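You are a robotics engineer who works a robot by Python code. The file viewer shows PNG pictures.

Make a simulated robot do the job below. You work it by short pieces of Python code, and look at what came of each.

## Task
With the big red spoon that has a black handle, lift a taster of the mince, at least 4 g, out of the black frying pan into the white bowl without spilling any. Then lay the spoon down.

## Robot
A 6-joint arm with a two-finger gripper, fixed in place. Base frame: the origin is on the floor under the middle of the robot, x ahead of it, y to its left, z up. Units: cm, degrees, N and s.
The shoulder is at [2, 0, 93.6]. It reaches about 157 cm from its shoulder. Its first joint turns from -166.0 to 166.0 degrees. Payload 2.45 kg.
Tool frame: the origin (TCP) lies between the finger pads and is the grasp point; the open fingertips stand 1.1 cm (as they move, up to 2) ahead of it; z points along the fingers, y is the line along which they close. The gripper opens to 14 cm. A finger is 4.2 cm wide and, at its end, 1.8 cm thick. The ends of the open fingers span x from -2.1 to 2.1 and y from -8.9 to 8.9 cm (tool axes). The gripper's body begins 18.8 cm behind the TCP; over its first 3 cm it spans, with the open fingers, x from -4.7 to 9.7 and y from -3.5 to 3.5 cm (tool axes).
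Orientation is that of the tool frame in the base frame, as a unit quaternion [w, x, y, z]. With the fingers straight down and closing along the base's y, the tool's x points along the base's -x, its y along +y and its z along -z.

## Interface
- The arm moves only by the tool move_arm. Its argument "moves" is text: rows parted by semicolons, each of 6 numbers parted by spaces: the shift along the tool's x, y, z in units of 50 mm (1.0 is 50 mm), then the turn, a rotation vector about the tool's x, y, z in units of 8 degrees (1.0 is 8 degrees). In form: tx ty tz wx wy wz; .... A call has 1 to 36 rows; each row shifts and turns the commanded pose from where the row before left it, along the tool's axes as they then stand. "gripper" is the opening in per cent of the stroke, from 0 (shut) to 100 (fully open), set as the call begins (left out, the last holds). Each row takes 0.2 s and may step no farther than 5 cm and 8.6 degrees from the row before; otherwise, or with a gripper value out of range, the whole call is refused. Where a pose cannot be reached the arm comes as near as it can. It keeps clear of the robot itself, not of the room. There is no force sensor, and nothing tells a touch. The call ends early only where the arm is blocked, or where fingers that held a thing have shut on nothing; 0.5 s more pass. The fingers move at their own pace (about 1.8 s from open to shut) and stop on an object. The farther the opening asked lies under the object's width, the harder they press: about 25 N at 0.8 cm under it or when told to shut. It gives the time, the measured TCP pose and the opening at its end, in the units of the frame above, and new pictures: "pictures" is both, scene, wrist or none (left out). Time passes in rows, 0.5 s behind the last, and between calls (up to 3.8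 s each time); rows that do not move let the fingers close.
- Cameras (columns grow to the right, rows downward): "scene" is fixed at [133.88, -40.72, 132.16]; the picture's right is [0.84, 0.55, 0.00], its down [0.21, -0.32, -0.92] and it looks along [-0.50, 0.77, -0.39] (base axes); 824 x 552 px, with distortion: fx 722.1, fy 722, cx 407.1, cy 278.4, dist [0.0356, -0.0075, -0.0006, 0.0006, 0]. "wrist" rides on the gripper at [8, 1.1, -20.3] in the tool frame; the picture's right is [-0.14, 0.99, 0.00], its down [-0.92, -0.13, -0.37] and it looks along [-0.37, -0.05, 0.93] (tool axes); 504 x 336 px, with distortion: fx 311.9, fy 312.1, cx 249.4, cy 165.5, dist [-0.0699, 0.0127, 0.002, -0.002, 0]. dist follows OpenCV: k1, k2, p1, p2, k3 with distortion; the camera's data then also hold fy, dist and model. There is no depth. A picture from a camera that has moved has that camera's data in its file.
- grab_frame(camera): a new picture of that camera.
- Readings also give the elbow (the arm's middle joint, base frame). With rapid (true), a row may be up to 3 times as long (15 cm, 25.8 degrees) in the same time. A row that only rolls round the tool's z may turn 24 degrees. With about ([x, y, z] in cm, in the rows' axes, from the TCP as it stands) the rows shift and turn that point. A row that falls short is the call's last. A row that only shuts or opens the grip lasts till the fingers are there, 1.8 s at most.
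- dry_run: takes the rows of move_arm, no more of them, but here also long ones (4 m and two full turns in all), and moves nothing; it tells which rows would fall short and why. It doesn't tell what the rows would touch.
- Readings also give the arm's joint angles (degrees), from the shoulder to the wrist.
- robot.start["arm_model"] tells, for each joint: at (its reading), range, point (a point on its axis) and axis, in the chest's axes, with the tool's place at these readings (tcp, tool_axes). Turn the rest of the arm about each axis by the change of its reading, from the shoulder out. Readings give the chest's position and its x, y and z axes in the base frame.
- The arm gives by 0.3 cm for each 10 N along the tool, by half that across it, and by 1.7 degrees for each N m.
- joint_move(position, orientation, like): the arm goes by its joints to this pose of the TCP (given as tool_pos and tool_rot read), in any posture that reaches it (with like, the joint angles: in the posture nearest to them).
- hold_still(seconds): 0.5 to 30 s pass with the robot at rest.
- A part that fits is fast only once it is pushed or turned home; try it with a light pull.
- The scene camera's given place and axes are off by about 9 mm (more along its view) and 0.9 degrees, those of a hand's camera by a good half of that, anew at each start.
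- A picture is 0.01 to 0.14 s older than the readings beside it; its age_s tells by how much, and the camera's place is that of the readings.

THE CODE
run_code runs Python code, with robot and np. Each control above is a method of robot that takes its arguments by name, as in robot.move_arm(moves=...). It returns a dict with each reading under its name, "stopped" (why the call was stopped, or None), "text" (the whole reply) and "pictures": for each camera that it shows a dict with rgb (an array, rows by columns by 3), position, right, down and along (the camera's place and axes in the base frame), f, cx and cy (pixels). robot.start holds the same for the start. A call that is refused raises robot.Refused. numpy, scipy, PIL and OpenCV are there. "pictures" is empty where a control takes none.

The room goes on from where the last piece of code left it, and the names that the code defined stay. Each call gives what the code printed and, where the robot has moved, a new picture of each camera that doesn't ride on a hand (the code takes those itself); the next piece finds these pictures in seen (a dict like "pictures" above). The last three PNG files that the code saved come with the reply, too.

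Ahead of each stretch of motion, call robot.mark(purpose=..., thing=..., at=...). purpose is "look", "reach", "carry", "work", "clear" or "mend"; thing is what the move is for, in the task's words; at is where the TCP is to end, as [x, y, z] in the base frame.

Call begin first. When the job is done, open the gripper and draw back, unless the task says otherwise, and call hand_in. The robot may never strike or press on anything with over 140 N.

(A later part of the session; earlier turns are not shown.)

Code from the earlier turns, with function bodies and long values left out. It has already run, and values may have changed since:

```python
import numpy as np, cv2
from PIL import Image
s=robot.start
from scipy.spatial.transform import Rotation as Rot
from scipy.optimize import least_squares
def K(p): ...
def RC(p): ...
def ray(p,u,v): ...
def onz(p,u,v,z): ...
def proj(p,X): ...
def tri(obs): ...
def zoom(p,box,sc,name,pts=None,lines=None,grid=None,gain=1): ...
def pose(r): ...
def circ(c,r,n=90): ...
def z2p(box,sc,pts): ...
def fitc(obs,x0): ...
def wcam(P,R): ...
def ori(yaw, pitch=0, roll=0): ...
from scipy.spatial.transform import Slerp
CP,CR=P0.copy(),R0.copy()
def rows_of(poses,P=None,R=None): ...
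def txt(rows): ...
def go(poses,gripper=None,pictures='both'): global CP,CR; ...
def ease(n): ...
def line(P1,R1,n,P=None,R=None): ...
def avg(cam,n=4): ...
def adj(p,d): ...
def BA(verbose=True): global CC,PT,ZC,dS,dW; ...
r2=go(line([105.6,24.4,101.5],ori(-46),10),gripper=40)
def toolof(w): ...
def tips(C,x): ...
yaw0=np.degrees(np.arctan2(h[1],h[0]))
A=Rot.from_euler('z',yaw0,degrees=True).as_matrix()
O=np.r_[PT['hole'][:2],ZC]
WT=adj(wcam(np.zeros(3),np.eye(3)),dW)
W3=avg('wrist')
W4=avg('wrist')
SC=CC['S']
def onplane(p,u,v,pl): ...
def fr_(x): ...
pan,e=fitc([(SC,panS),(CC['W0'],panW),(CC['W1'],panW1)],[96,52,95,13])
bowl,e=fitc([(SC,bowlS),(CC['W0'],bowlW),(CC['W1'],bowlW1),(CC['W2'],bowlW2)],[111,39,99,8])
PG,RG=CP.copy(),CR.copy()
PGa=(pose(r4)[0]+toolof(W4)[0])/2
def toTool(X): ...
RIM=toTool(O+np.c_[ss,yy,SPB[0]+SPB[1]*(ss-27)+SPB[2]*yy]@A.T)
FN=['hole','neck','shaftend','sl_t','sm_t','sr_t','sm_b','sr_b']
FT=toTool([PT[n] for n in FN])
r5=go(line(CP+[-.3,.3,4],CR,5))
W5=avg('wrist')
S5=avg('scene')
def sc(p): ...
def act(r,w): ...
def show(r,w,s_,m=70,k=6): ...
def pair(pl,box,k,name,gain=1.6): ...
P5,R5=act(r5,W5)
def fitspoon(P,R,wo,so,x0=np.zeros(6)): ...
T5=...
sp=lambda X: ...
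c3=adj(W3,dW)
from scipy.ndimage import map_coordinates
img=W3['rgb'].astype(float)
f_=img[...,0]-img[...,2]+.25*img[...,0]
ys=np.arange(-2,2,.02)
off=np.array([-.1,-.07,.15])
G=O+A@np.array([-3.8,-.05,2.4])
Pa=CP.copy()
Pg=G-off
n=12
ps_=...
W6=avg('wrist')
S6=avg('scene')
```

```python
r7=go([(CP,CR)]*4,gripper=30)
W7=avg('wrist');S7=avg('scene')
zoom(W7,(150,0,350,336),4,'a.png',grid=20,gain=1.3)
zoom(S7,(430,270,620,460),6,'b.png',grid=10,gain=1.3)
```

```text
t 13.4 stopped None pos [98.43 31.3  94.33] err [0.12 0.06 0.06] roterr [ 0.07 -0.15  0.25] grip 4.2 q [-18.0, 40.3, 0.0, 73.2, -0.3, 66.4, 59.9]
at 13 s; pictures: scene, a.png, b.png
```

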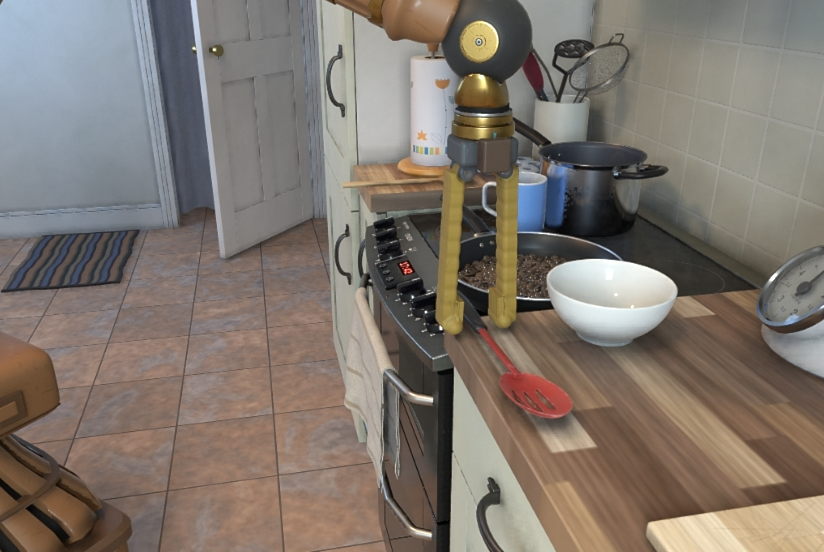

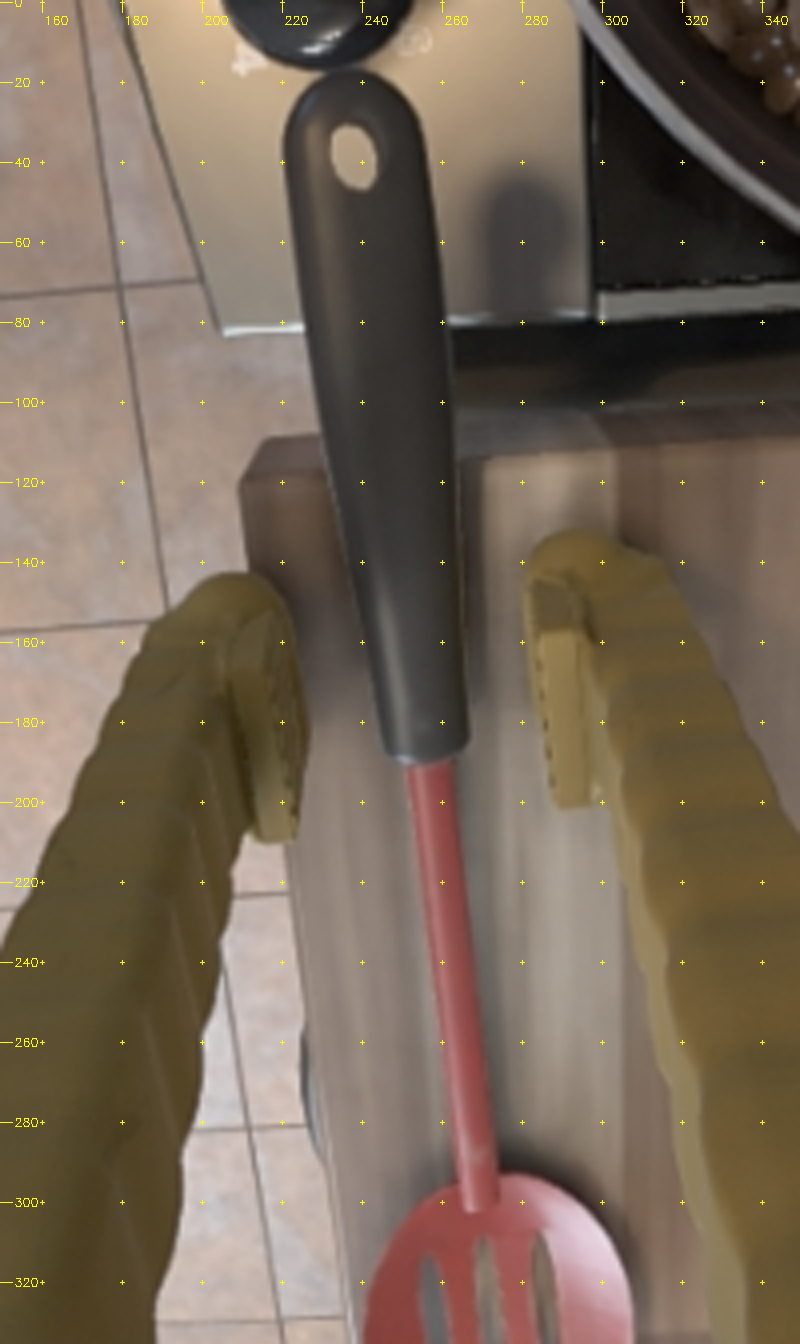

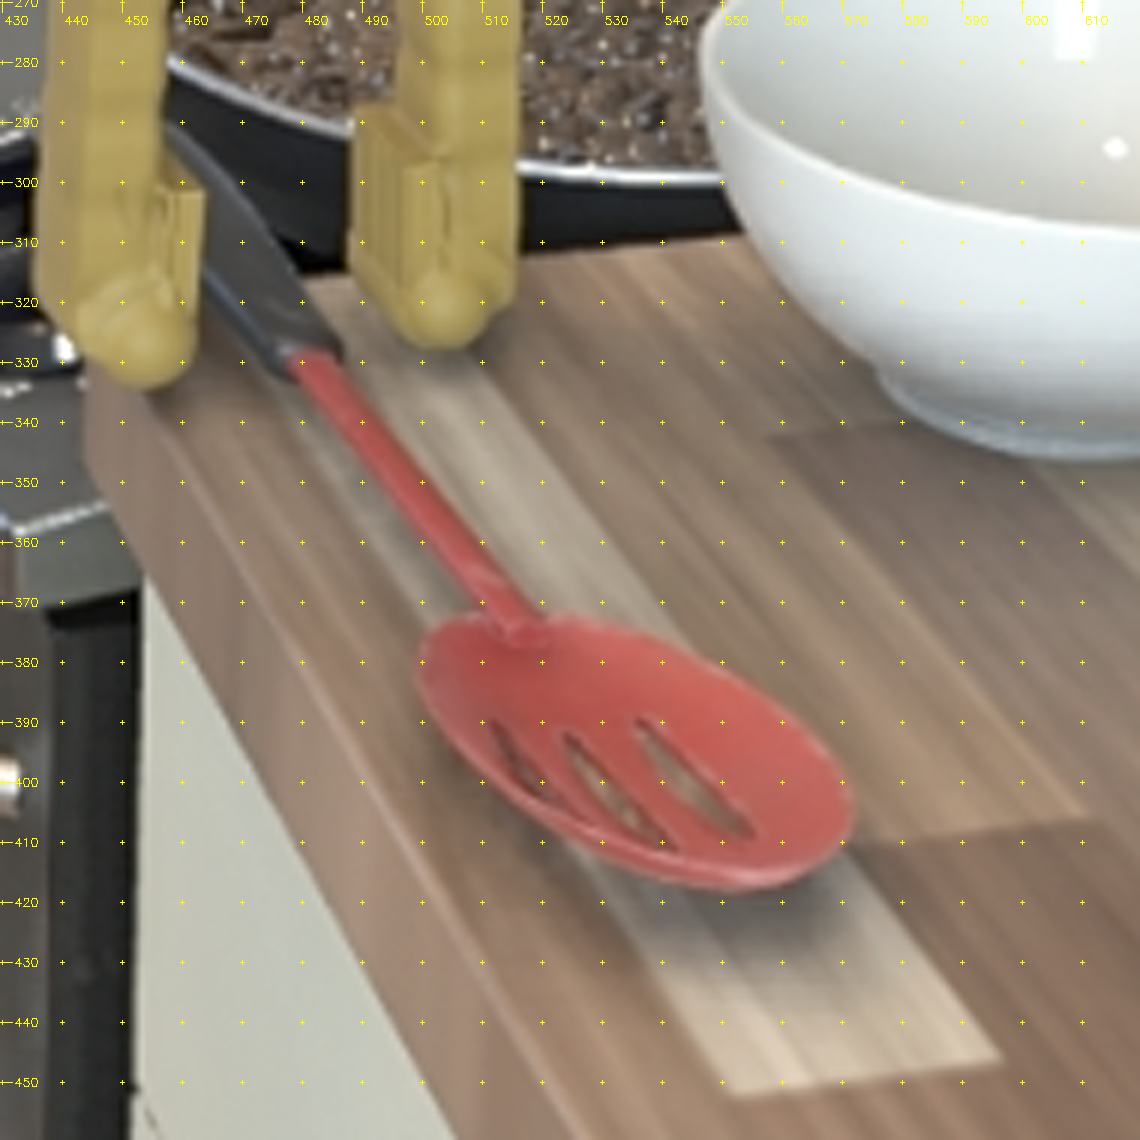

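```python
# spoon frame: origin on the handle's axis under the hole, x to the tip, z out of the head's hollow
RS0=Rot.from_euler('ZYX',[yaw0,0,-5.9],degrees=True).as_matrix(); OS0=O+A@np.array([0,-.07,.8])
FS=dict(zip(FN,(np.array([PT[n] for n in FN])-OS0)@RS0)); RIMS=(PGa+RIM@RG.T-OS0)@RS0
FS['holemid']=np.array([0,0,0.]); FS['end']=np.array([-1.28,0,0])
print(FS,RIMS[::12])
def fitsp(P,R,wo,so,x0):
    def T(x): return x[:3],Rot.from_euler('ZYX',x[3:],degrees=True).as_matrix()
    def f(x):
        o,M=T(x)
        return np.concatenate([proj(WT,R.T@(o+M@FS[n]-P))[0]-uv for n,uv in wo.items()]+[proj(SC,o+M@FS[n])[0]-uv for n,uv in so.items()])
    r=least_squares(f,x0); print('spoon',r.x,'res',r.fun); return (*T(r.x),r.x)
P7,R7=act(r7,W7)
o7,M7,x7=fitsp(P7,R7,{'holemid':(237.7,38.7),'neck':(257.3,189.7),'shaftend':(270,301.7),'sl_t':(257,312),'sm_t':(270.3,308),'sr_t':(284,307)},
 {'neck':(481.5,327.7),'shaftend':(517,374.7),'sl_t':(511.5,389.7),'sm_t':(523.7,391.5),'sr_t':(536,389.2),'sm_b':(542.7,411.5),'sr_b':(555.5,409.5)},[92,37,92.8,-42,0,0])
print('edge',[M7.T@(onz(adj(W7,dW),u,v,ZC)-o7) for u,v in [(210,120),(228,117.5),(265,114.5),(302,112),(348,108.5)]],[M7.T@(onz(SC,u,v,ZC)-o7) for u,v in [(445,320),(498.5,314.3)]])
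def clear(P,R,g=4.2):
    out=[]
    for sg in (-1,1):
        pts=[(x,sg*(g/2+.95),1.05) for x in (-1.15,1.15)]+[(x,sg*(g/2+1.6),z) for x in (-.8,.8) for z in (.4,-1,-3)]
        for q in pts:
            X=P+R@np.array(q); s_=sp(X); d=np.array([max(-7.3-s_[0],0),max(-2.9-s_[1],0),max(s_[2],0)])
            out.append((np.linalg.norm(d)-.95,np.hypot(np.linalg.norm(X[:2]-pan[:2])-pan[3],X[2]-pan[2])-.2-.95))
    return np.min(out,0)
BETA=25
Rg2=ori(x7[3],x7[4],x7[5]*.7)@Rot.from_euler('y',-BETA,degrees=True).as_matrix(); print(Rg2[:,2])
G2=o7+M7@np.array([2.2,0,0])+Rg2@np.array([0,0,.2]); print(G2,clear(G2,Rg2))
off=P7-CP; print(off)
n=11; sl=Slerp([0,1],Rot.from_matrix([CR,Rg2])); Pa=CP.copy(); Pg=G2-off
ps_=[(np.r_[Pa[:2]+(Pg[:2]-Pa[:2])*v,Pa[2]+(Pg[2]-Pa[2])*u+.3*np.sin(np.pi*v)],sl(min(v,1)).as_matrix()) for u,v in zip(np.r_[np.zeros(5),ease(6)],np.r_[ease(8),1,1,1])]
for p,R in ps_: print(p,clear(p+off,R))
```

```text
{'hole': array([-0.  , -0.  ,  0.72]), 'neck': array([11.04,  0.04,  0.46]), 'shaftend': array([22.49,  0.04,  0.3 ]), 'sl_t': array([24.44, -1.32, -0.4 ]), 'sm_t': array([24.33,  0.09, -0.58]), 'sr_t': array([24.32,  1.42, -0.39]), 'sm_b': array([28.98,  0.11, -0.14]), 'sr_b': array([28.9 ,  1.47,  0.06]), 'holemid': array([0., 0., 0.]), 'end': array([-1.28,  0.  ,  0.  ])} [[31.54  0.11  1.09]
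 [26.52  3.45  0.67]
 [21.49  0.19  0.25]
 [26.52 -3.15  0.67]
 [31.54  0.11  1.09]]
spoon [ 91.82  37.4   92.74 -43.17  -0.28  -6.68] res [-0.09 -2.63 -0.7  -0.05 -0.92 -0.49 -1.45  1.42 -0.66  0.58 -0.34  0.66
  0.99 -0.09  1.39  0.72  0.79  1.25  0.43  0.06  0.21  0.39  0.75  0.37
  0.62 -0.32]
edge [array([ 5.51, -2.73, -1.07]), array([ 5.47, -1.38, -0.91]), array([ 5.55,  1.35, -0.59]), array([ 5.65,  4.07, -0.28]), array([5.74, 7.46, 0.12])] [array([ 5.52, -2.83, -1.08]), array([ 5.6 ,  4.3 , -0.25])]
[ 0.26 -0.35 -0.9 ]
[93.47 35.82 92.57] [0.64 0.65]
[0.05 0.08 0.12]
[98.13 31.41 94.31] [0.37 5.8 ]
[97.6  31.89 94.4 ] [0.39 5.25]
[96.8  32.62 94.52] [0.39 4.46]
[95.87 33.49 94.57] [0.6  3.54]
[94.93 34.35 94.52] [0.83 2.64]
[94.14 35.08 94.28] [0.88 1.86]
[93.61 35.57 93.85] [1.02 1.3 ]
[93.42 35.74 93.36] [0.99 0.95]
[93.42 35.74 92.91] [0.8  0.76]
[93.42 35.74 92.57] [0.67 0.67]
[93.42 35.74 92.45] [0.64 0.65]
at 13 s; pictures: none, as the robot has not moved
```

```python
Rg2=ori(x7[3],x7[4],-6.2)@Rot.from_euler('y',-BETA,degrees=True).as_matrix()
G2=o7+M7@np.array([2.25,0,0])+Rg2@np.array([0,0,.2]); print(G2,clear(G2,Rg2,3.8))
sl=Slerp([0,1],Rot.from_matrix([CR,Rg2])); Pa=CP.copy(); Pg=G2-off
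ps_=[(np.r_[Pa[:2]+(Pg[:2]-Pa[:2])*v,Pa[2]+(Pg[2]-Pa[2])*u+.3*np.sin(np.pi*v)],sl(min(v,1)).as_matrix()) for u,v in zip(np.r_[np.zeros(5),ease(6)],np.r_[ease(8),1,1,1])]
robot.mark(purpose='mend',thing='big red spoon: new grip on the broad part of its black handle',at=[round(float(v),1) for v in G2])
r8=go(ps_,gripper=27)
W8=avg('wrist');S8=avg('scene')
zoom(W8,(0,0,504,336),3,'a.png',grid=20,gain=1.3)
zoom(S8,(400,240,520,350),10,'b.png',grid=10,gain=1.5)
print(act(r8,W8)[0]-G2)
```

```text
[93.51 35.78 92.57] [0.59 0.83]
t 16.1 stopped None pos [93.42 35.59 92.46] err [-0.03 -0.11  0.01] roterr [-0.2   0.3   0.03] grip 3.8 q [-29.4, 37.7, 0.0, 84.0, -30.1, 59.7, 86.9]
[-0.22 -0.16 -0.09]
at 16 s; pictures: scene, a.png, b.png
```

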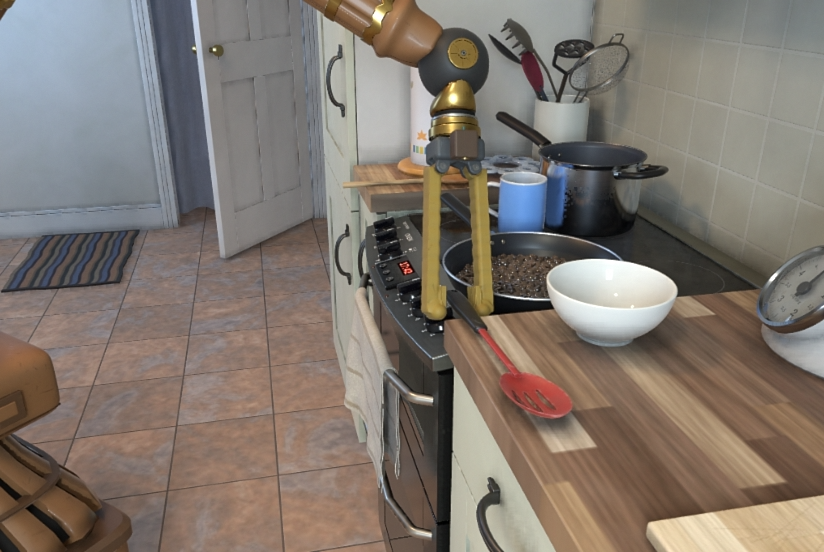

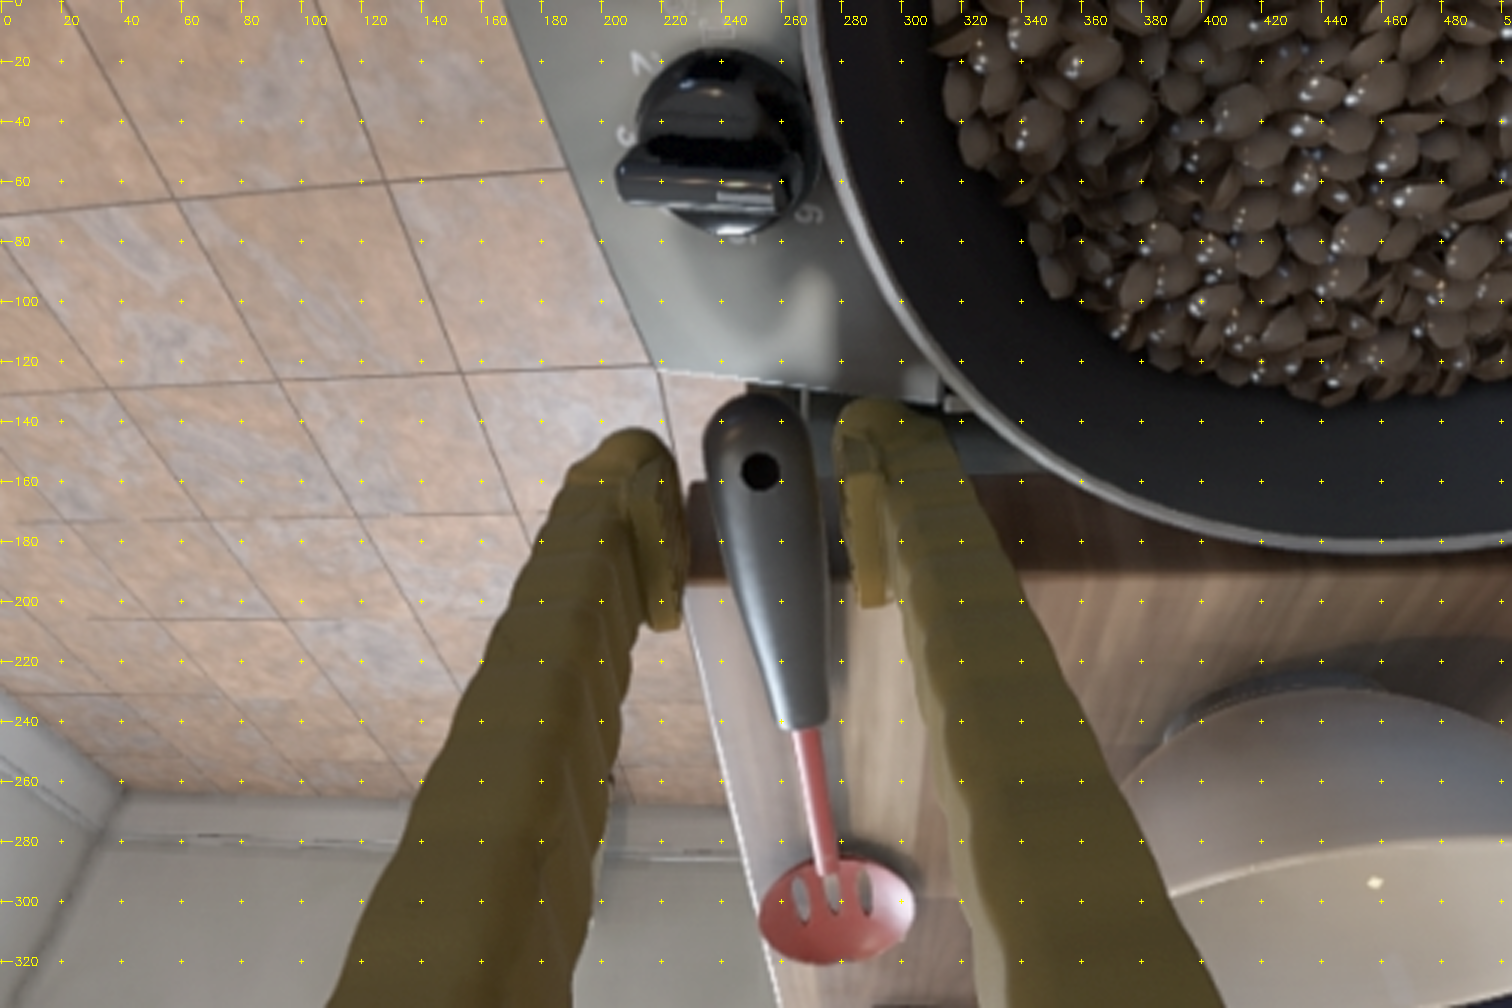

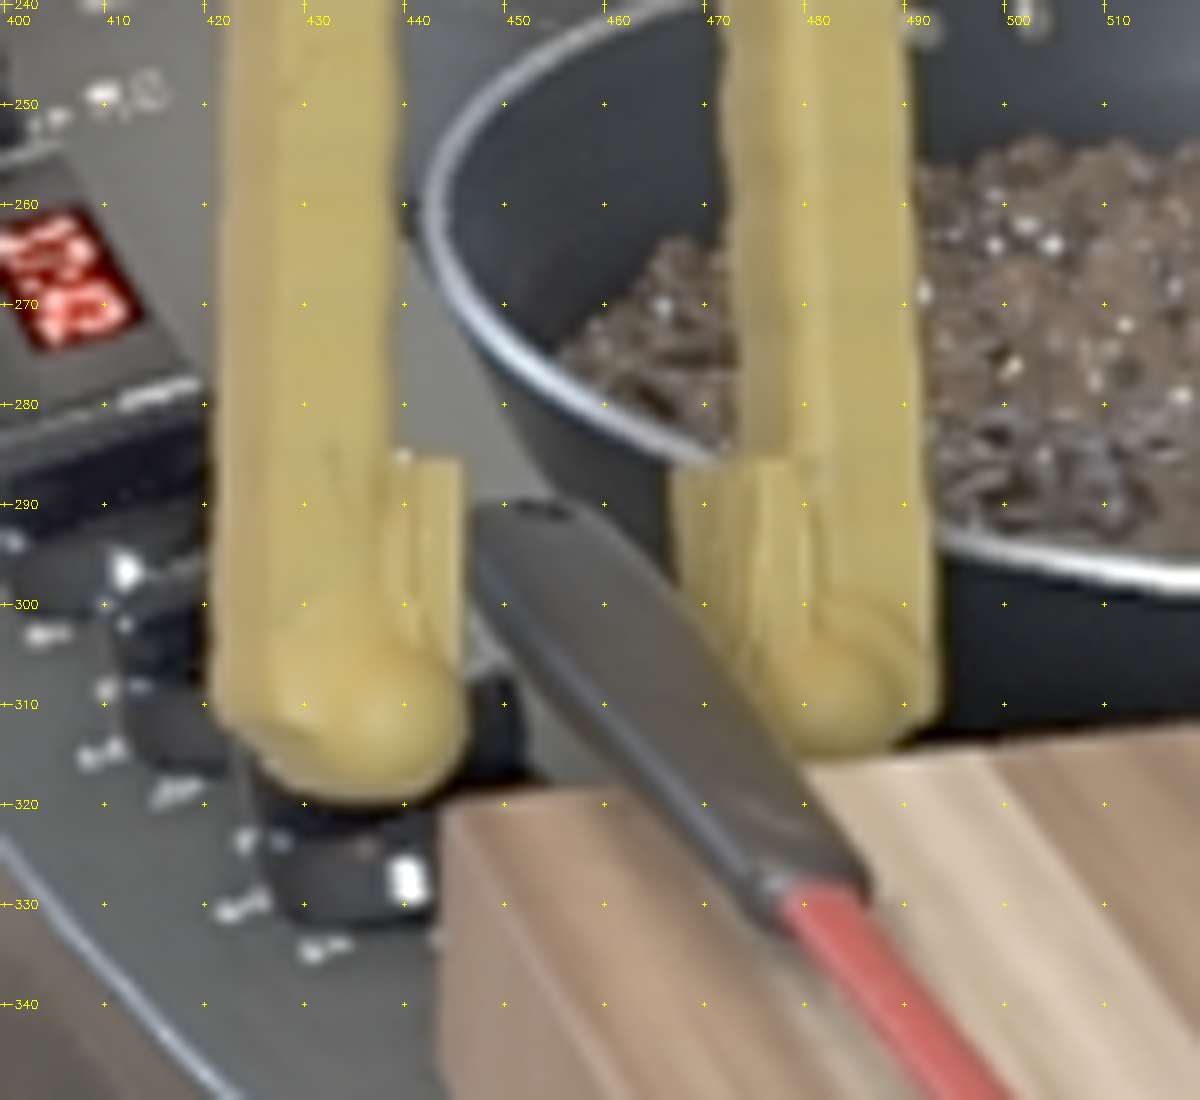

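```python
Pn=CP+CR@np.array([0,.12,0])
r9=go(line(Pn,CR,2)+[(Pn,CR)]*4,gripper=0)
W9=avg('wrist');S9=avg('scene')
PG2,RG2=CP.copy(),CR.copy()
robot.mark(purpose='carry',thing='big red spoon to the frying pan',at=[68,60,108])
r10=go(line(CP+[-.5,.3,5],CR,6))
W10=avg('wrist');S10=avg('scene')
pair([W9,W10],(190,110,320,336),5,'a.png',1.3)
zoom(S10,(400,200,600,420),5,'b.png',grid=20,gain=1.3)
zoom(W10,(0,0,504,336),3,'c.png',grid=20,gain=1.3)
```

```text
t 18.0 stopped None pos [93.43 35.74 92.48] err [-0.11 -0.05  0.04] roterr [-0.2   0.3   0.03] grip 2.25 q [-29.4, 37.7, 0.0, 83.8, -30.0, 59.9, 86.8]
t 19.5 stopped None pos [93.11 36.1  97.34] err [ 0.07  0.01 -0.1 ] roterr [-0.01 -0.17 -0.06] grip 2.43 q [-29.8, 35.9, 0.0, 81.8, -29.3, 63.6, 85.2]
at 20 s; pictures: scene, a.png, b.png, c.png
```

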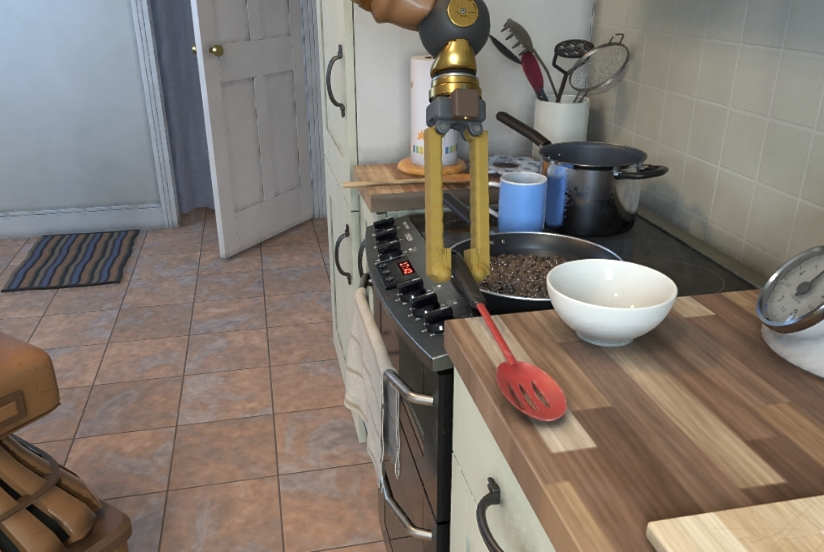

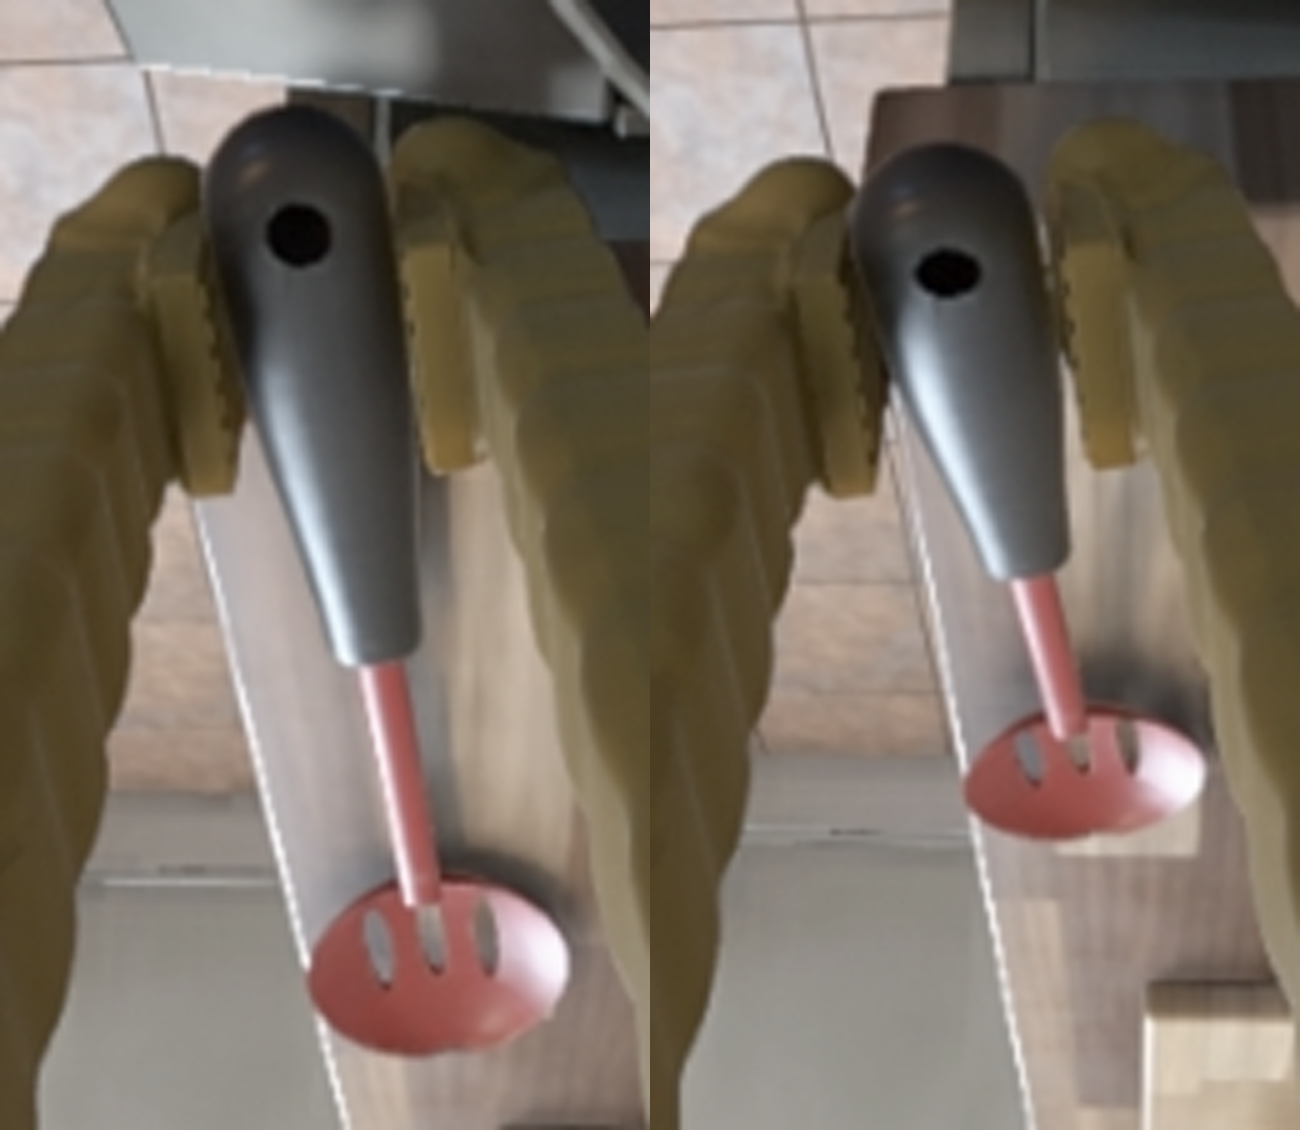

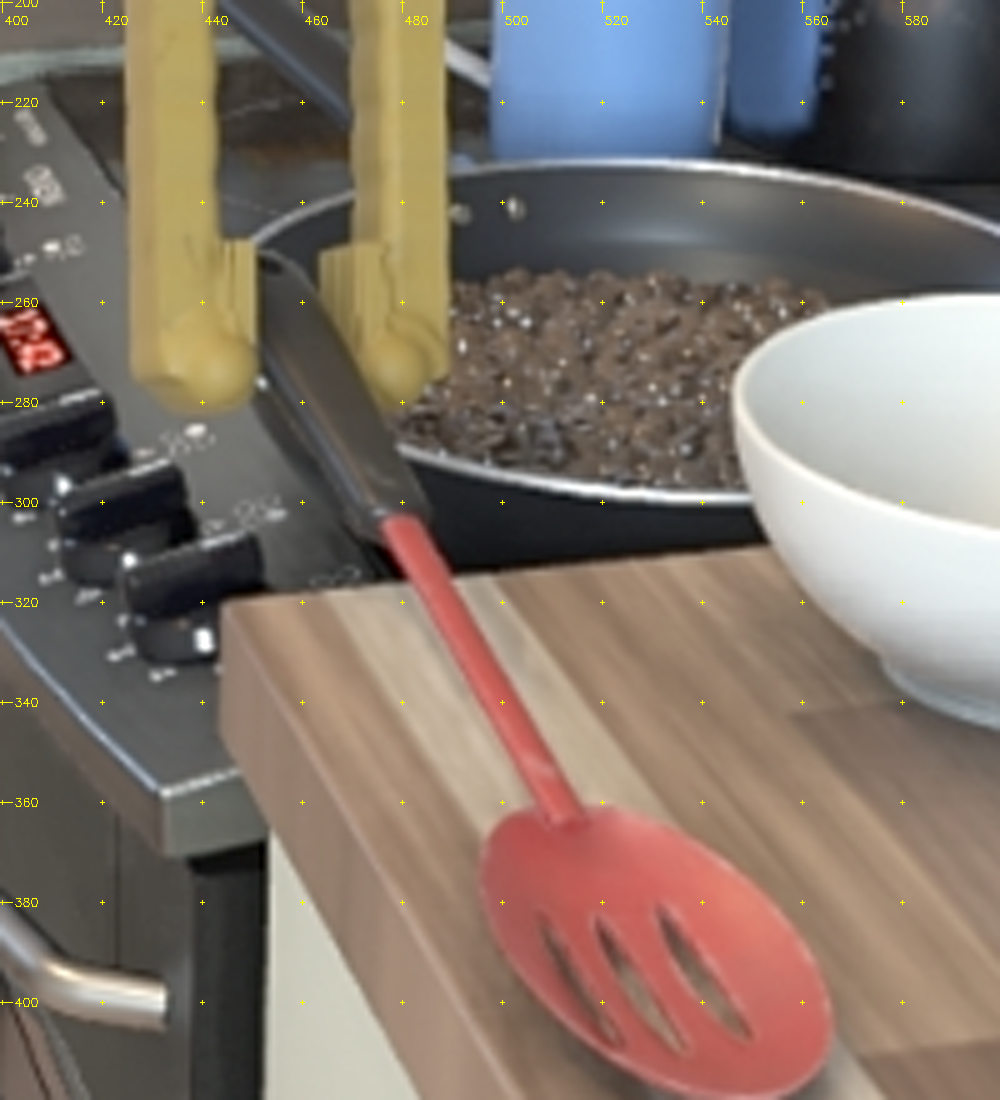

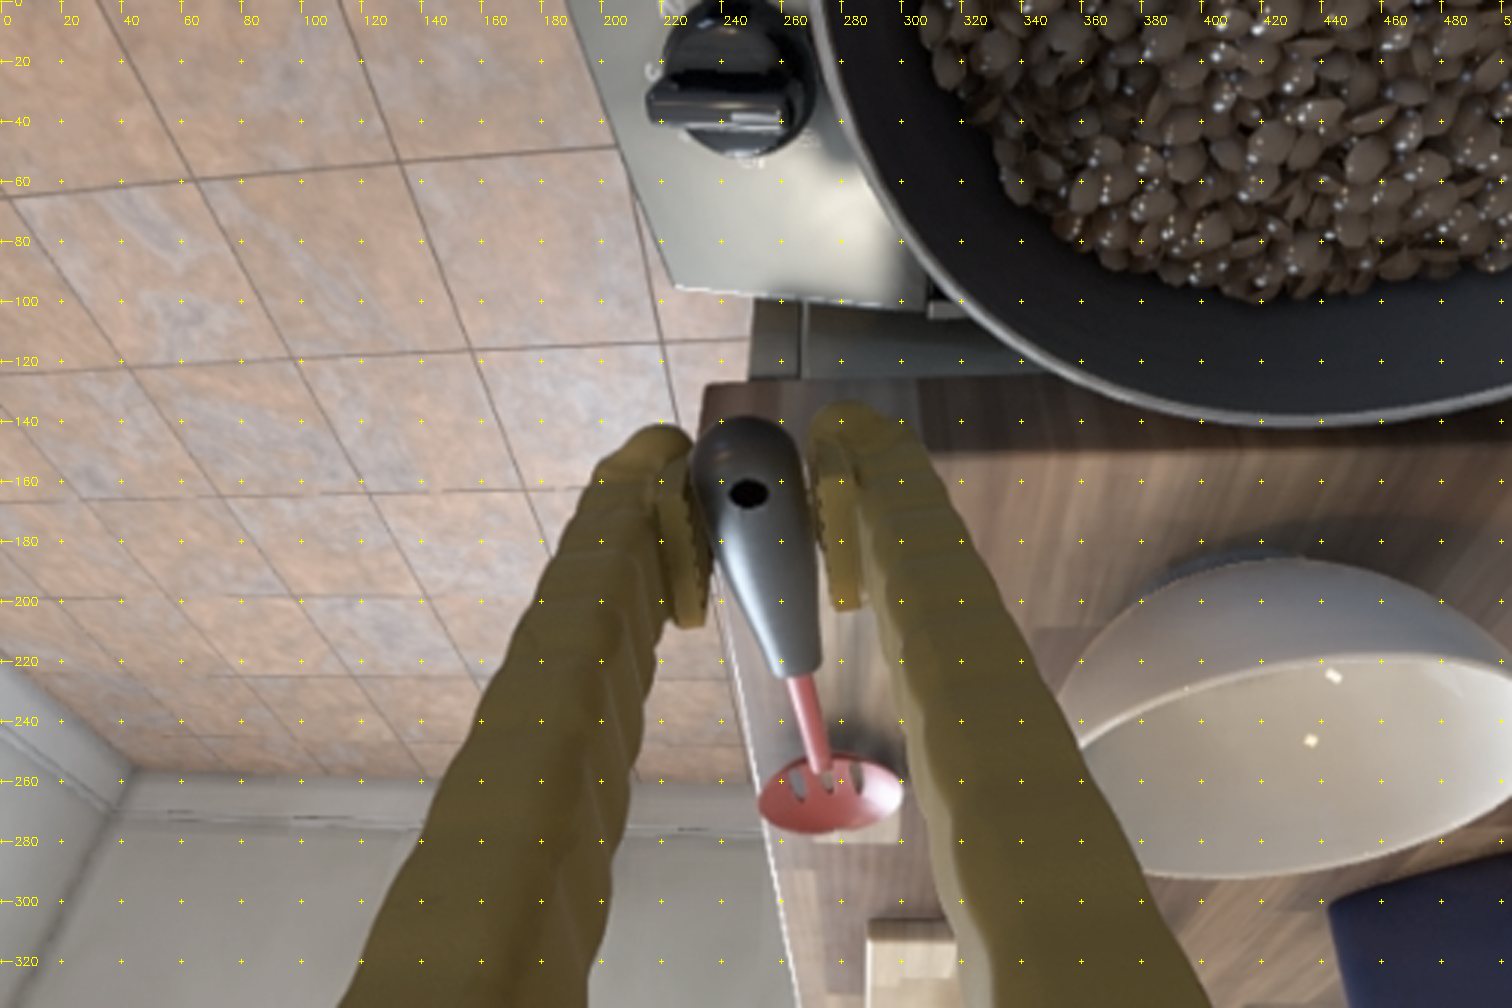

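```python
P10,R10=act(r10,W10)
w=lambda x,y:z2p((190,110),5,[(x-650,y)])[0]
s_=lambda x,y:z2p((400,200),5,[(x,y)])[0]
o10,M10,x10=fitsp(P10,R10,{'hole':w(948,276),'neck':w(1032,578),'shaftend':w(1071,737),'sm_b':w(1083,772),'sr_b':w(1133,772)},
 {'neck':s_(401,515),'shaftend':s_(568,820),'sl_t':s_(540,913),'sm_t':s_(596,915),'sr_t':s_(659,904),'sm_b':s_(688,1055),'sr_b':s_(751,1040)},[92,37,97,-42,10,0])
print('slot heights now',[round((o10+M10@FS[n])[2]-ZC,2) for n in ('sm_t','sm_b')],'at rest',[round((o7+M7@FS[n])[2]-ZC,2) for n in ('sm_t','sm_b')])
print('TCP in spoon',M10.T@(P10-o10))
am=s['arm_model']; AT=np.array(am['at']); RNG=np.array(am['range']); PTS=np.array(am['point']); AX=np.array(am['axis']); CH=np.array(s['chest position'])
def FK(q,full=False):
    R=np.eye(3);t=np.zeros(3);J=[]
    for i in range(7):
        J.append((R@PTS[i]+t+CH,R@AX[i]))
        if i==2: continue
        Ri=Rot.from_rotvec(AX[i]/np.linalg.norm(AX[i])*np.radians(q[i]-AT[i])).as_matrix()
        t=t+R@(PTS[i]-Ri@PTS[i]); R=R@Ri
    P=R@np.array(am['tcp'])+t+CH; Rt=R@np.array(am['tool_axes']).T
    return (P,Rt,J) if full else (P,Rt)
idx=[0,1,3,4,5,6]
def IK(P,R,q0):
    q=np.array(q0,float)
    for it in range(100):
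        p,r,J=FK(q,True); e=np.r_[(P-p)/30,Rot.from_matrix(R@r.T).as_rotvec()]
        if np.linalg.norm(e)<1e-5: break
        Jm=np.array([np.r_[np.cross(J[i][1],p-J[i][0])/30,J[i][1]] for i in idx]).T
        d=np.linalg.solve(Jm.T@Jm+1e-6*np.eye(6),Jm.T@e); d*=min(1,.3/np.abs(d).max()); q[idx]+=np.degrees(d)
    return q,np.linalg.norm(e)
for r in (r2,r10): print(FK(r['joint angles'])[0],r['tool_pos'])
def Ry(b): return Rot.from_euler('y',-b,degrees=True).as_matrix()
for b in (25,35,45):
    q=np.array(r9['joint angles']); print('beta',b)
    for u in np.linspace(0,1,19):
        R=ori(-43,0,-6+90*u)@Ry(25+(b-25)*u); q,e=IK(G2,R,q)
        if round(u*18)%3==0: print(round(u,2),q.round(0),FK(q,True)[2][5][0].round(0))
```

```text
spoon [ 91.35  37.59  98.15 -43.11  11.35  -7.82] res [ 0.05  0.43 -0.85 -0.95 -0.68 -1.37 -0.04  0.64 -0.42  0.55  0.76 -0.77
  1.28  1.   -0.03 -0.15  0.21 -0.25 -0.41  0.25  0.1  -0.61  0.02 -0.13]
slot heights now [np.float64(0.76), np.float64(0.26)] at rest [np.float64(0.25), np.float64(0.7)]
TCP in spoon [ 2.33  0.08 -0.29]
[105.55  24.24 101.66] [105.51, 24.17, 101.7]
[93.06 36.03 97.43] [93.11, 36.1, 97.34]
beta 25
0.0 [-29.  38.   0.  84. -30.  60.  87.] [ 86.  47. 121.]
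0.17 [-28.  33.   0.  94. -32.  41.  95.] [ 81.  42. 121.]
0.33 [-26.  29.   0. 103. -43.  23. 112.] [ 76.  36. 119.]
0.5 [ -25.   27.    0.  112. -109.   11.  182.] [ 71.  32. 115.]
0.67 [ -23.   28.    0.  119. -168.   25.  245.] [ 68.  28. 110.]
0.83 [ -22.   31.    0.  124. -178.   46.  260.] [ 65.  25. 103.]
1.0 [ -21.   37.    0.  126. -181.   68.  268.] [64. 24. 96.]
beta 35
0.0 [-29.  38.   0.  84. -30.  60.  87.] [ 86.  47. 121.]
0.17 [-28.  33.   0.  94. -35.  41.  98.] [ 80.  42. 121.]
0.33 [-27.  29.   0. 104. -53.  24. 121.] [ 75.  38. 118.]
0.5 [ -27.   28.    0.  112. -109.   17.  183.] [ 70.  34. 114.]
0.67 [ -26.   29.    0.  119. -151.   30.  232.] [ 66.  31. 109.]
0.83 [ -26.   32.    0.  124. -163.   49.  251.] [ 64.  30. 102.]
1.0 [ -26.   37.    0.  126. -165.   68.  262.] [62. 29. 95.]
beta 45
0.0 [-29.  38.   0.  84. -30.  60.  87.] [ 86.  47. 121.]
0.17 [-29.  33.   0.  95. -38.  42. 101.] [ 79.  43. 120.]
0.33 [-29.  29.   0. 104. -61.  26. 130.] [ 74.  39. 117.]
0.5 [ -28.   29.    0.  113. -108.   24.  184.] [ 69.  36. 113.]
0.67 [ -29.   30.    0.  119. -139.   36.  223.] [ 65.  34. 107.]
0.83 [ -29.   33.    0.  122. -148.   53.  243.] [ 63.  34. 101.]
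1.0 [ -30.   38.    0.  123. -150.   70.  257.] [62. 35. 95.]
at 20 s; pictures: none, as the robot has not moved
```

```python
root=onz(SC,487,236,pan[2]); d=root[:2]-pan[:2]; ph=np.degrees(np.arctan2(d[1],d[0])); print('pan handle root',root,ph,np.linalg.norm(d))
rv=onz(SC,491.3,242.3,pan[2]-1.1); d=rv[:2]-pan[:2]; print('rivet',np.degrees(np.arctan2(d[1],d[0])),np.linalg.norm(d))
for z in (94,95,96,97): e=onz(SC,444,194,z); d=e[:2]-pan[:2]; print(z,e,np.degrees(np.arctan2(d[1],d[0])),np.linalg.norm(d))
for z in (97,98,99): print('mug top',onz(SC,522,178,z))
def SM(y,p,r=0): return Rot.from_euler('ZYX',[y,p,r],degrees=True).as_matrix()
TIP=np.array([31.54,.11,1.0]); HEAD=np.array([26.5,.13,0.])
def tool(pt,X,y,p,r=0):
    M=SM(y,p,r); return np.array(X,float)+M@(GP-pt),M@GR
def trace(q,keys,n=12):
    P,R=FK(q); mn=999
    for name,(P1_,R1_) in keys:
        mx=0
        for p,r in line(P1_,R1_,n*2,P,R):
            q2,e=IK(p,r,q); mx=max(mx,np.abs(q2-q).max()); q=q2; mn=min(mn,abs(q[5]))
        P,R=P1_,R1_; print('  %-8s'%name,P.round(0),q.round(0),'wrist',FK(q,True)[2][5][0].round(0),'maxstep',round(mx,1),'min q6',round(mn)); mn=999
    return q
for b,hs,hd in [(25,-10,-15),(25,-5,-30),(30,-10,-20)]:
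    GP=np.array([2.2,0,0]); GR=ori(0,0,90)@Ry(b); print(b,hs,hd)
    u=np.array([np.cos(np.radians(hs)),np.sin(np.radians(hs)),0]); c=np.r_[pan[:2],0]
    q,e=IK(*tool(np.zeros(3),o7,-43,0,-6),[-21,37,0,126,0,-68,88]); print(q)
    trace(q,[('up',tool(np.zeros(3),o7+[0,0,10],-43,0)),('above',tool(TIP,c-4*u+[0,0,94],hs,38)),('in',tool(TIP,c-3*u+[0,0,88.3],hs,38)),('end',tool(TIP,c+7*u+[0,0,88.5],hs,20)),('lift',tool(HEAD,c+2*u+[0,0,101.5],hs,3)),('bowl',tool(HEAD,[*bowl[:2],101.5],hd,3)),('d45',tool(TIP,[*bowl[:2],97],hd,45)),('d90',tool(TIP,[*bowl[:2],97],hd,90))])
```

```text
pan handle root [84.42 61.52 92.64] 148.67218933942559 13.118084240714005
rivet 145.6686819330491 12.784159893492598
94 [68.23 75.18 94.  ] 143.2237391429999 34.20116260317349
95 [69.97 72.16 95.  ] 145.76673679523887 31.040599635308265
96 [71.7  69.15 96.  ] 148.8784478765358 27.954934634347584
97 [73.43 66.14 97.  ] 152.74740162737626 24.971947410687697
mug top [80.44 83.38 97.  ]
mug top [81.97 79.88 98.  ]
mug top [83.5  76.38 99.  ]
25 -10 -15
[-21.18  36.58   0.   126.37  -0.76 -67.51  87.67]
  up       [ 93.  36. 103.] [-21.  31.   0. 126.  -1. -67.  90.] wrist [ 64.  24. 103.] maxstep 0.4 min q6 67
  above    [ 68.  59. 111.] [-33.  15.   0. 127. -40. -43. 150.] wrist [ 53.  33. 120.] maxstep 4.2 min q6 43
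  in       [ 69.  59. 106.] [-32.  19.   0. 129. -37. -48. 145.] wrist [ 54.  33. 114.] maxstep 0.3 min q6 43
  end      [75. 58. 98.] [-30.  30.   0. 128. -30. -63. 119.] wrist [ 57.  32. 102.] maxstep 1.7 min q6 48
  lift     [ 74.  58. 103.] [-31.  28.   0. 130. -26. -69. 102.] wrist [ 55.  32. 103.] maxstep 1.1 min q6 63
  bowl     [ 89.  45. 103.] [-17.  31.   0. 123. -36. -67. 108.] wrist [ 68.  20. 103.] maxstep 0.9 min q6 67
  d45      [ 91.  44. 117.] [-14.  21.   0. 108. -72. -43. 183.] wrist [ 75.  19. 127.] maxstep 5.1 min q6 43
  d90      [111.  39. 126.] [  -6.   38.    0.   63. -113.  -67.  269.] wrist [104.  11. 140.] maxstep 5.7 min q6 43
25 -5 -30
[-21.18  36.58   0.   126.37  -0.76 -67.51  87.67]
  up       [ 93.  36. 103.] [-21.  31.   0. 126.  -1. -67.  90.] wrist [ 64.  24. 103.] maxstep 0.4 min q6 67
  above    [ 68.  57. 111.] [-29.  15.   0. 127. -51. -47. 155.] wrist [ 55.  29. 120.] maxstep 4.7 min q6 46
  in       [ 69.  57. 106.] [-28.  19.   0. 129. -48. -51. 149.] wrist [ 56.  29. 114.] maxstep 0.4 min q6 47
  end      [75. 56. 98.] [-26.  30.   0. 128. -39. -64. 122.] wrist [ 60.  29. 102.] maxstep 1.8 min q6 51
  lift     [ 73.  57. 103.] [-27.  29.   0. 130. -35. -71. 105.] wrist [ 57.  29. 103.] maxstep 1.1 min q6 64
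  bowl     [ 91.  51. 103.] [-27.  32.   0. 121.  -9. -62.  97.] wrist [ 65.  32. 103.] maxstep 1.7 min q6 62
  d45      [ 93.  49. 117.] [-23.  20.   0. 109. -43. -27. 166.] wrist [ 71.  29. 127.] maxstep 4.8 min q6 27
  d90      [111.  39. 126.] [  -8.   32.    0.   74. -110.  -49.  270.] wrist [ 97.  14. 140.] maxstep 7.7 min q6 26
30 -10 -20
[-23.58  36.74   0.   126.23   7.22 -67.9   84.86]
  up       [ 93.  36. 103.] [-24.  31.   0. 126.   7. -67.  87.] wrist [ 63.  27. 103.] maxstep 0.4 min q6 67
  above    [ 68.  59. 111.] [-35.  14.   0. 127. -34. -36. 146.] wrist [ 51.  34. 121.] maxstep 4.3 min q6 36
  in       [ 69.  59. 106.] [-34.  18.   0. 129. -31. -42. 142.] wrist [ 52.  34. 115.] maxstep 0.3 min q6 37
  end      [75. 58. 98.] [-32.  29.   0. 129. -22. -60. 116.] wrist [ 55.  34. 103.] maxstep 1.7 min q6 42
  lift     [ 74.  58. 103.] [-34.  28.   0. 131. -18. -68.  99.] wrist [ 53.  34. 104.] maxstep 1.1 min q6 60
  bowl     [ 89.  47. 103.] [-23.  31.   0. 124. -19. -64. 101.] wrist [ 65.  26. 104.] maxstep 0.7 min q6 64
  d45      [ 92.  46. 117.] [-19.  19.   0. 109. -64. -30. 180.] wrist [ 72.  24. 128.] maxstep 5.7 min q6 30
  d90      [111.  39. 126.] [  -7.   36.    0.   64. -119.  -61.  275.] wrist [102.  13. 142.] maxstep 6.7 min q6 30
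at 20 s; pictures: none, as the robot has not moved
```

```python
HY=-28
Gs=O+A@np.array([-10.9,-1.0,0]); Gs[2]=92.5
Rs=ori(HY,0,-6)@Ry(15)
print(Gs,PG2,'clear shut/open',clear(Gs,Rs,2.4),clear(Gs,Rs,4.2))
n=10; sl=Slerp([0,1],Rot.from_matrix([CR,Rs])); Pa=CP.copy()
down=[(np.r_[Pa[:2]+(Gs[:2]-Pa[:2])*v,Pa[2]+(Gs[2]-Pa[2])*u],sl(min(v,1)).as_matrix()) for u,v in zip(ease(n),np.r_[ease(n-2),1,1])]
print([clear(p,R,2.4).round(1).tolist() for p,R in down])
GP=np.array([2.2,0,0]); GR=ori(0,0,90)@Ry(25)
def around(c,hy,r0,n=26,bmid=0):
    out=[]
    for i in range(1,n+1):
        t=i/n
        u=(1-np.cos(np.pi*np.clip((t-.04)/.80,0,1)))/2
        d=4.0*(1-np.cos(np.pi*np.clip(t/.25,0,1)))/2*(1+np.cos(np.pi*np.clip((t-.72)/.28,0,1)))/2
        b=15+10*u+(bmid-20)*np.sin(np.pi*u)
        R=ori(hy,0,-6+(96+r0)*u)@Ry(b); out.append((c+R@np.array([0,0,.3-d]),R))
    return out
q,_=IK(Gs,Rs,r10['joint angles']); print(q)
ar=around(Gs-Rs@[0,0,.3],HY,-6,bmid=8)
for p,R in ar:
    q,_=IK(p,R,q); print(q.round(0),clear(p,R),FK(q,True)[2][5][0].round(0))
hs,hd=-5,-15
u=np.array([np.cos(np.radians(hs)),np.sin(np.radians(hs)),0]); c=np.r_[pan[:2],0]
trace(q,[('up',tool(GP,Gs+[0,0,10],HY,0)),('above',tool(TIP,c-4*u+[0,0,94],hs,38)),('in',tool(TIP,c-3*u+[0,0,88.3],hs,38)),('end',tool(TIP,c+7*u+[0,0,88.5],hs,20)),('lift',tool(HEAD,c+2*u+[0,0,101.5],hs,3)),('bowl',tool(HEAD,[*bowl[:2],101.5],hd,3)),('d45',tool(TIP,[*bowl[:2],97],hd,45)),('d90',tool(TIP,[*bowl[:2],97],hd,90))])
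print(robot.dry_run(moves=txt(rows_of(down+ar)))['text'])
```

```text
[92.57 35.57 92.5 ] [93.54 35.79 92.44] clear shut/open [0.66 1.61] [0.54 0.76]
[[4.2, 3.3], [3.9, 3.1], [3.4, 2.8], [2.9, 2.4], [2.1, 2.1], [1.5, 1.9], [1.0, 1.8], [0.7, 1.7], [0.7, 1.6], [0.7, 1.6]]
[-26.5   36.     0.    84.96 -18.85  56.46  63.83]
[-27.  36.   0.  85. -19.  57.  64.] [0.63 0.76] [ 87.  42. 123.]
[-27.  36.   0.  85. -18.  57.  64.] [0.97 0.86] [ 87.  42. 124.]
[-26.  35.   0.  85. -17.  56.  63.] [1.59 0.84] [ 86.  42. 125.]
[-26.  34.   0.  86. -15.  54.  61.] [2.3  1.39] [ 86.  40. 126.]
[-25.  32.   0.  88. -11.  52.  59.] [2.84 2.03] [ 85.  38. 127.]
[-23.  31.   0.  90.  -7.  48.  56.] [3.02 2.64] [ 85.  36. 128.]
[-22.  30.   0.  92.  -1.  43.  51.] [2.82 3.05] [ 84.  33. 127.]
[-20.  28.   0.  95.   7.  38.  45.] [2.54 3.46] [ 83.  29. 127.]
[-18.  27.   0.  99.  18.  33.  35.] [2.26 3.88] [ 82.  26. 125.]
[-16.  26.   0. 102.  32.  29.  21.] [2.  4.3] [ 80.  23. 124.]
[-14.  26.   0. 106.  52.  26.   2.] [1.79 4.71] [ 79.  20. 121.]
[-13.  26.   0. 110.  75.  25. -21.] [1.66 5.07] [ 77.  17. 119.]
[-12.  26.   0. 114.  97.  28. -42.] [1.62 5.39] [ 75.  15. 116.]
[-11.  26.   0. 118. 114.  33. -58.] [1.66 5.65] [ 72.  14. 112.]
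[-11.  28.   0. 121. 126.  40. -69.] [1.72 5.86] [ 70.  13. 109.]
[-11.  29.   0. 124. 135.  47. -77.] [1.79 6.03] [ 69.  13. 106.]
[-11.  31.   0. 126. 142.  54. -81.] [1.86 6.15] [ 67.  13. 103.]
[-11.  32.   0. 127. 147.  60. -84.] [1.93 6.23] [ 66.  13. 100.]
[-12.  34.   0. 128. 151.  65. -85.] [1.98 6.28] [65. 14. 99.]
[-13.  35.   0. 129. 153.  68. -86.] [1.9  6.11] [65. 14. 97.]
[-13.  36.   0. 128. 155.  70. -86.] [1.73 5.69] [65. 15. 96.]
[-14.  36.   0. 128. 155.  70. -86.] [1.62 5.12] [65. 15. 96.]
[-14.  36.   0. 127. 155.  69. -86.] [1.51 4.53] [66. 16. 96.]
[-14.  37.   0. 126. 156.  69. -85.] [1.41 4.04] [67. 16. 96.]
[-14.  37.   0. 125. 156.  68. -85.] [1.34 3.71] [67. 17. 96.]
[-14.  37.   0. 125. 156.  68. -85.] [1.32 3.6 ] [67. 17. 96.]
  up       [ 93.  36. 102.] [-14.  31.   0. 125. 155.  68. -80.] wrist [ 67.  16. 102.] maxstep 0.4 min q6 68
  above    [ 68.  57. 111.] [-29.  15.   0. 127. 129.  47. -25.] wrist [ 55.  29. 120.] maxstep 3.8 min q6 47
  in       [ 69.  57. 106.] [-28.  19.   0. 129. 132.  51. -31.] wrist [ 56.  29. 114.] maxstep 0.4 min q6 47
  end      [75. 56. 98.] [-26.  30.   0. 128. 141.  64. -58.] wrist [ 60.  29. 102.] maxstep 1.8 min q6 51
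  lift     [ 73.  57. 103.] [-27.  29.   0. 130. 145.  71. -75.] wrist [ 57.  29. 103.] maxstep 1.1 min q6 64
  bowl     [ 89.  45. 103.] [-17.  31.   0. 123. 144.  67. -72.] wrist [ 68.  20. 103.] maxstep 0.7 min q6 67
  d45      [ 91.  44. 117.] [-14.  21.   0. 108. 108.  43.   3.] wrist [ 75.  19. 127.] maxstep 5.1 min q6 43
  d90      [111.  39. 126.] [-6. 38.  0. 63. 67. 67. 89.] wrist [104.  11. 140.] maxstep 5.7 min q6 43
every row is in reach
at 20 s; pictures: scene
```

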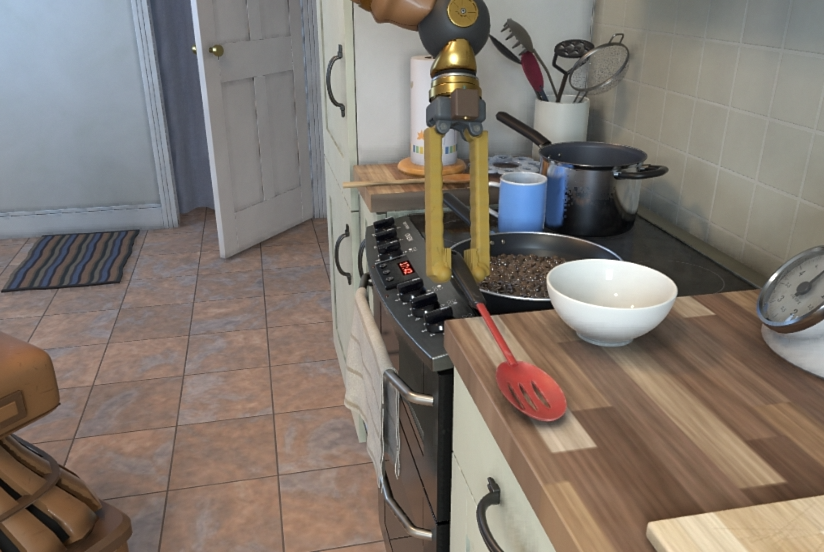

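```python
robot.mark(purpose='mend',thing='big red spoon: set down to grip its handle over and under',at=[round(float(v),1) for v in Gs])
r11=go(down,pictures=None)
r12=go([(CP,CR)]*1,gripper=30)
W12=avg('wrist');S12=avg('scene')
zoom(W12,(150,60,400,336),4,'a.png',grid=20,gain=1.3)
zoom(S12,(410,260,640,420),6,'b.png',grid=10,gain=1.3)
```

```text
t 22.0 stopped None pos [92.45 35.48 92.66] err [-0.12 -0.09  0.16] roterr [ 0.02  0.1  -0.13] grip 2.4 q [-26.5, 35.9, 0.0, 84.9, -18.7, 56.6, 63.7]
t 22.9 stopped None pos [92.52 35.54 92.48] err [-0.05 -0.03 -0.02] roterr [ 0.02  0.1  -0.13] grip 4.18 q [-26.5, 36.0, 0.0, 84.9, -18.7, 56.6, 63.6]
at 23 s; pictures: scene, a.png, b.png
```

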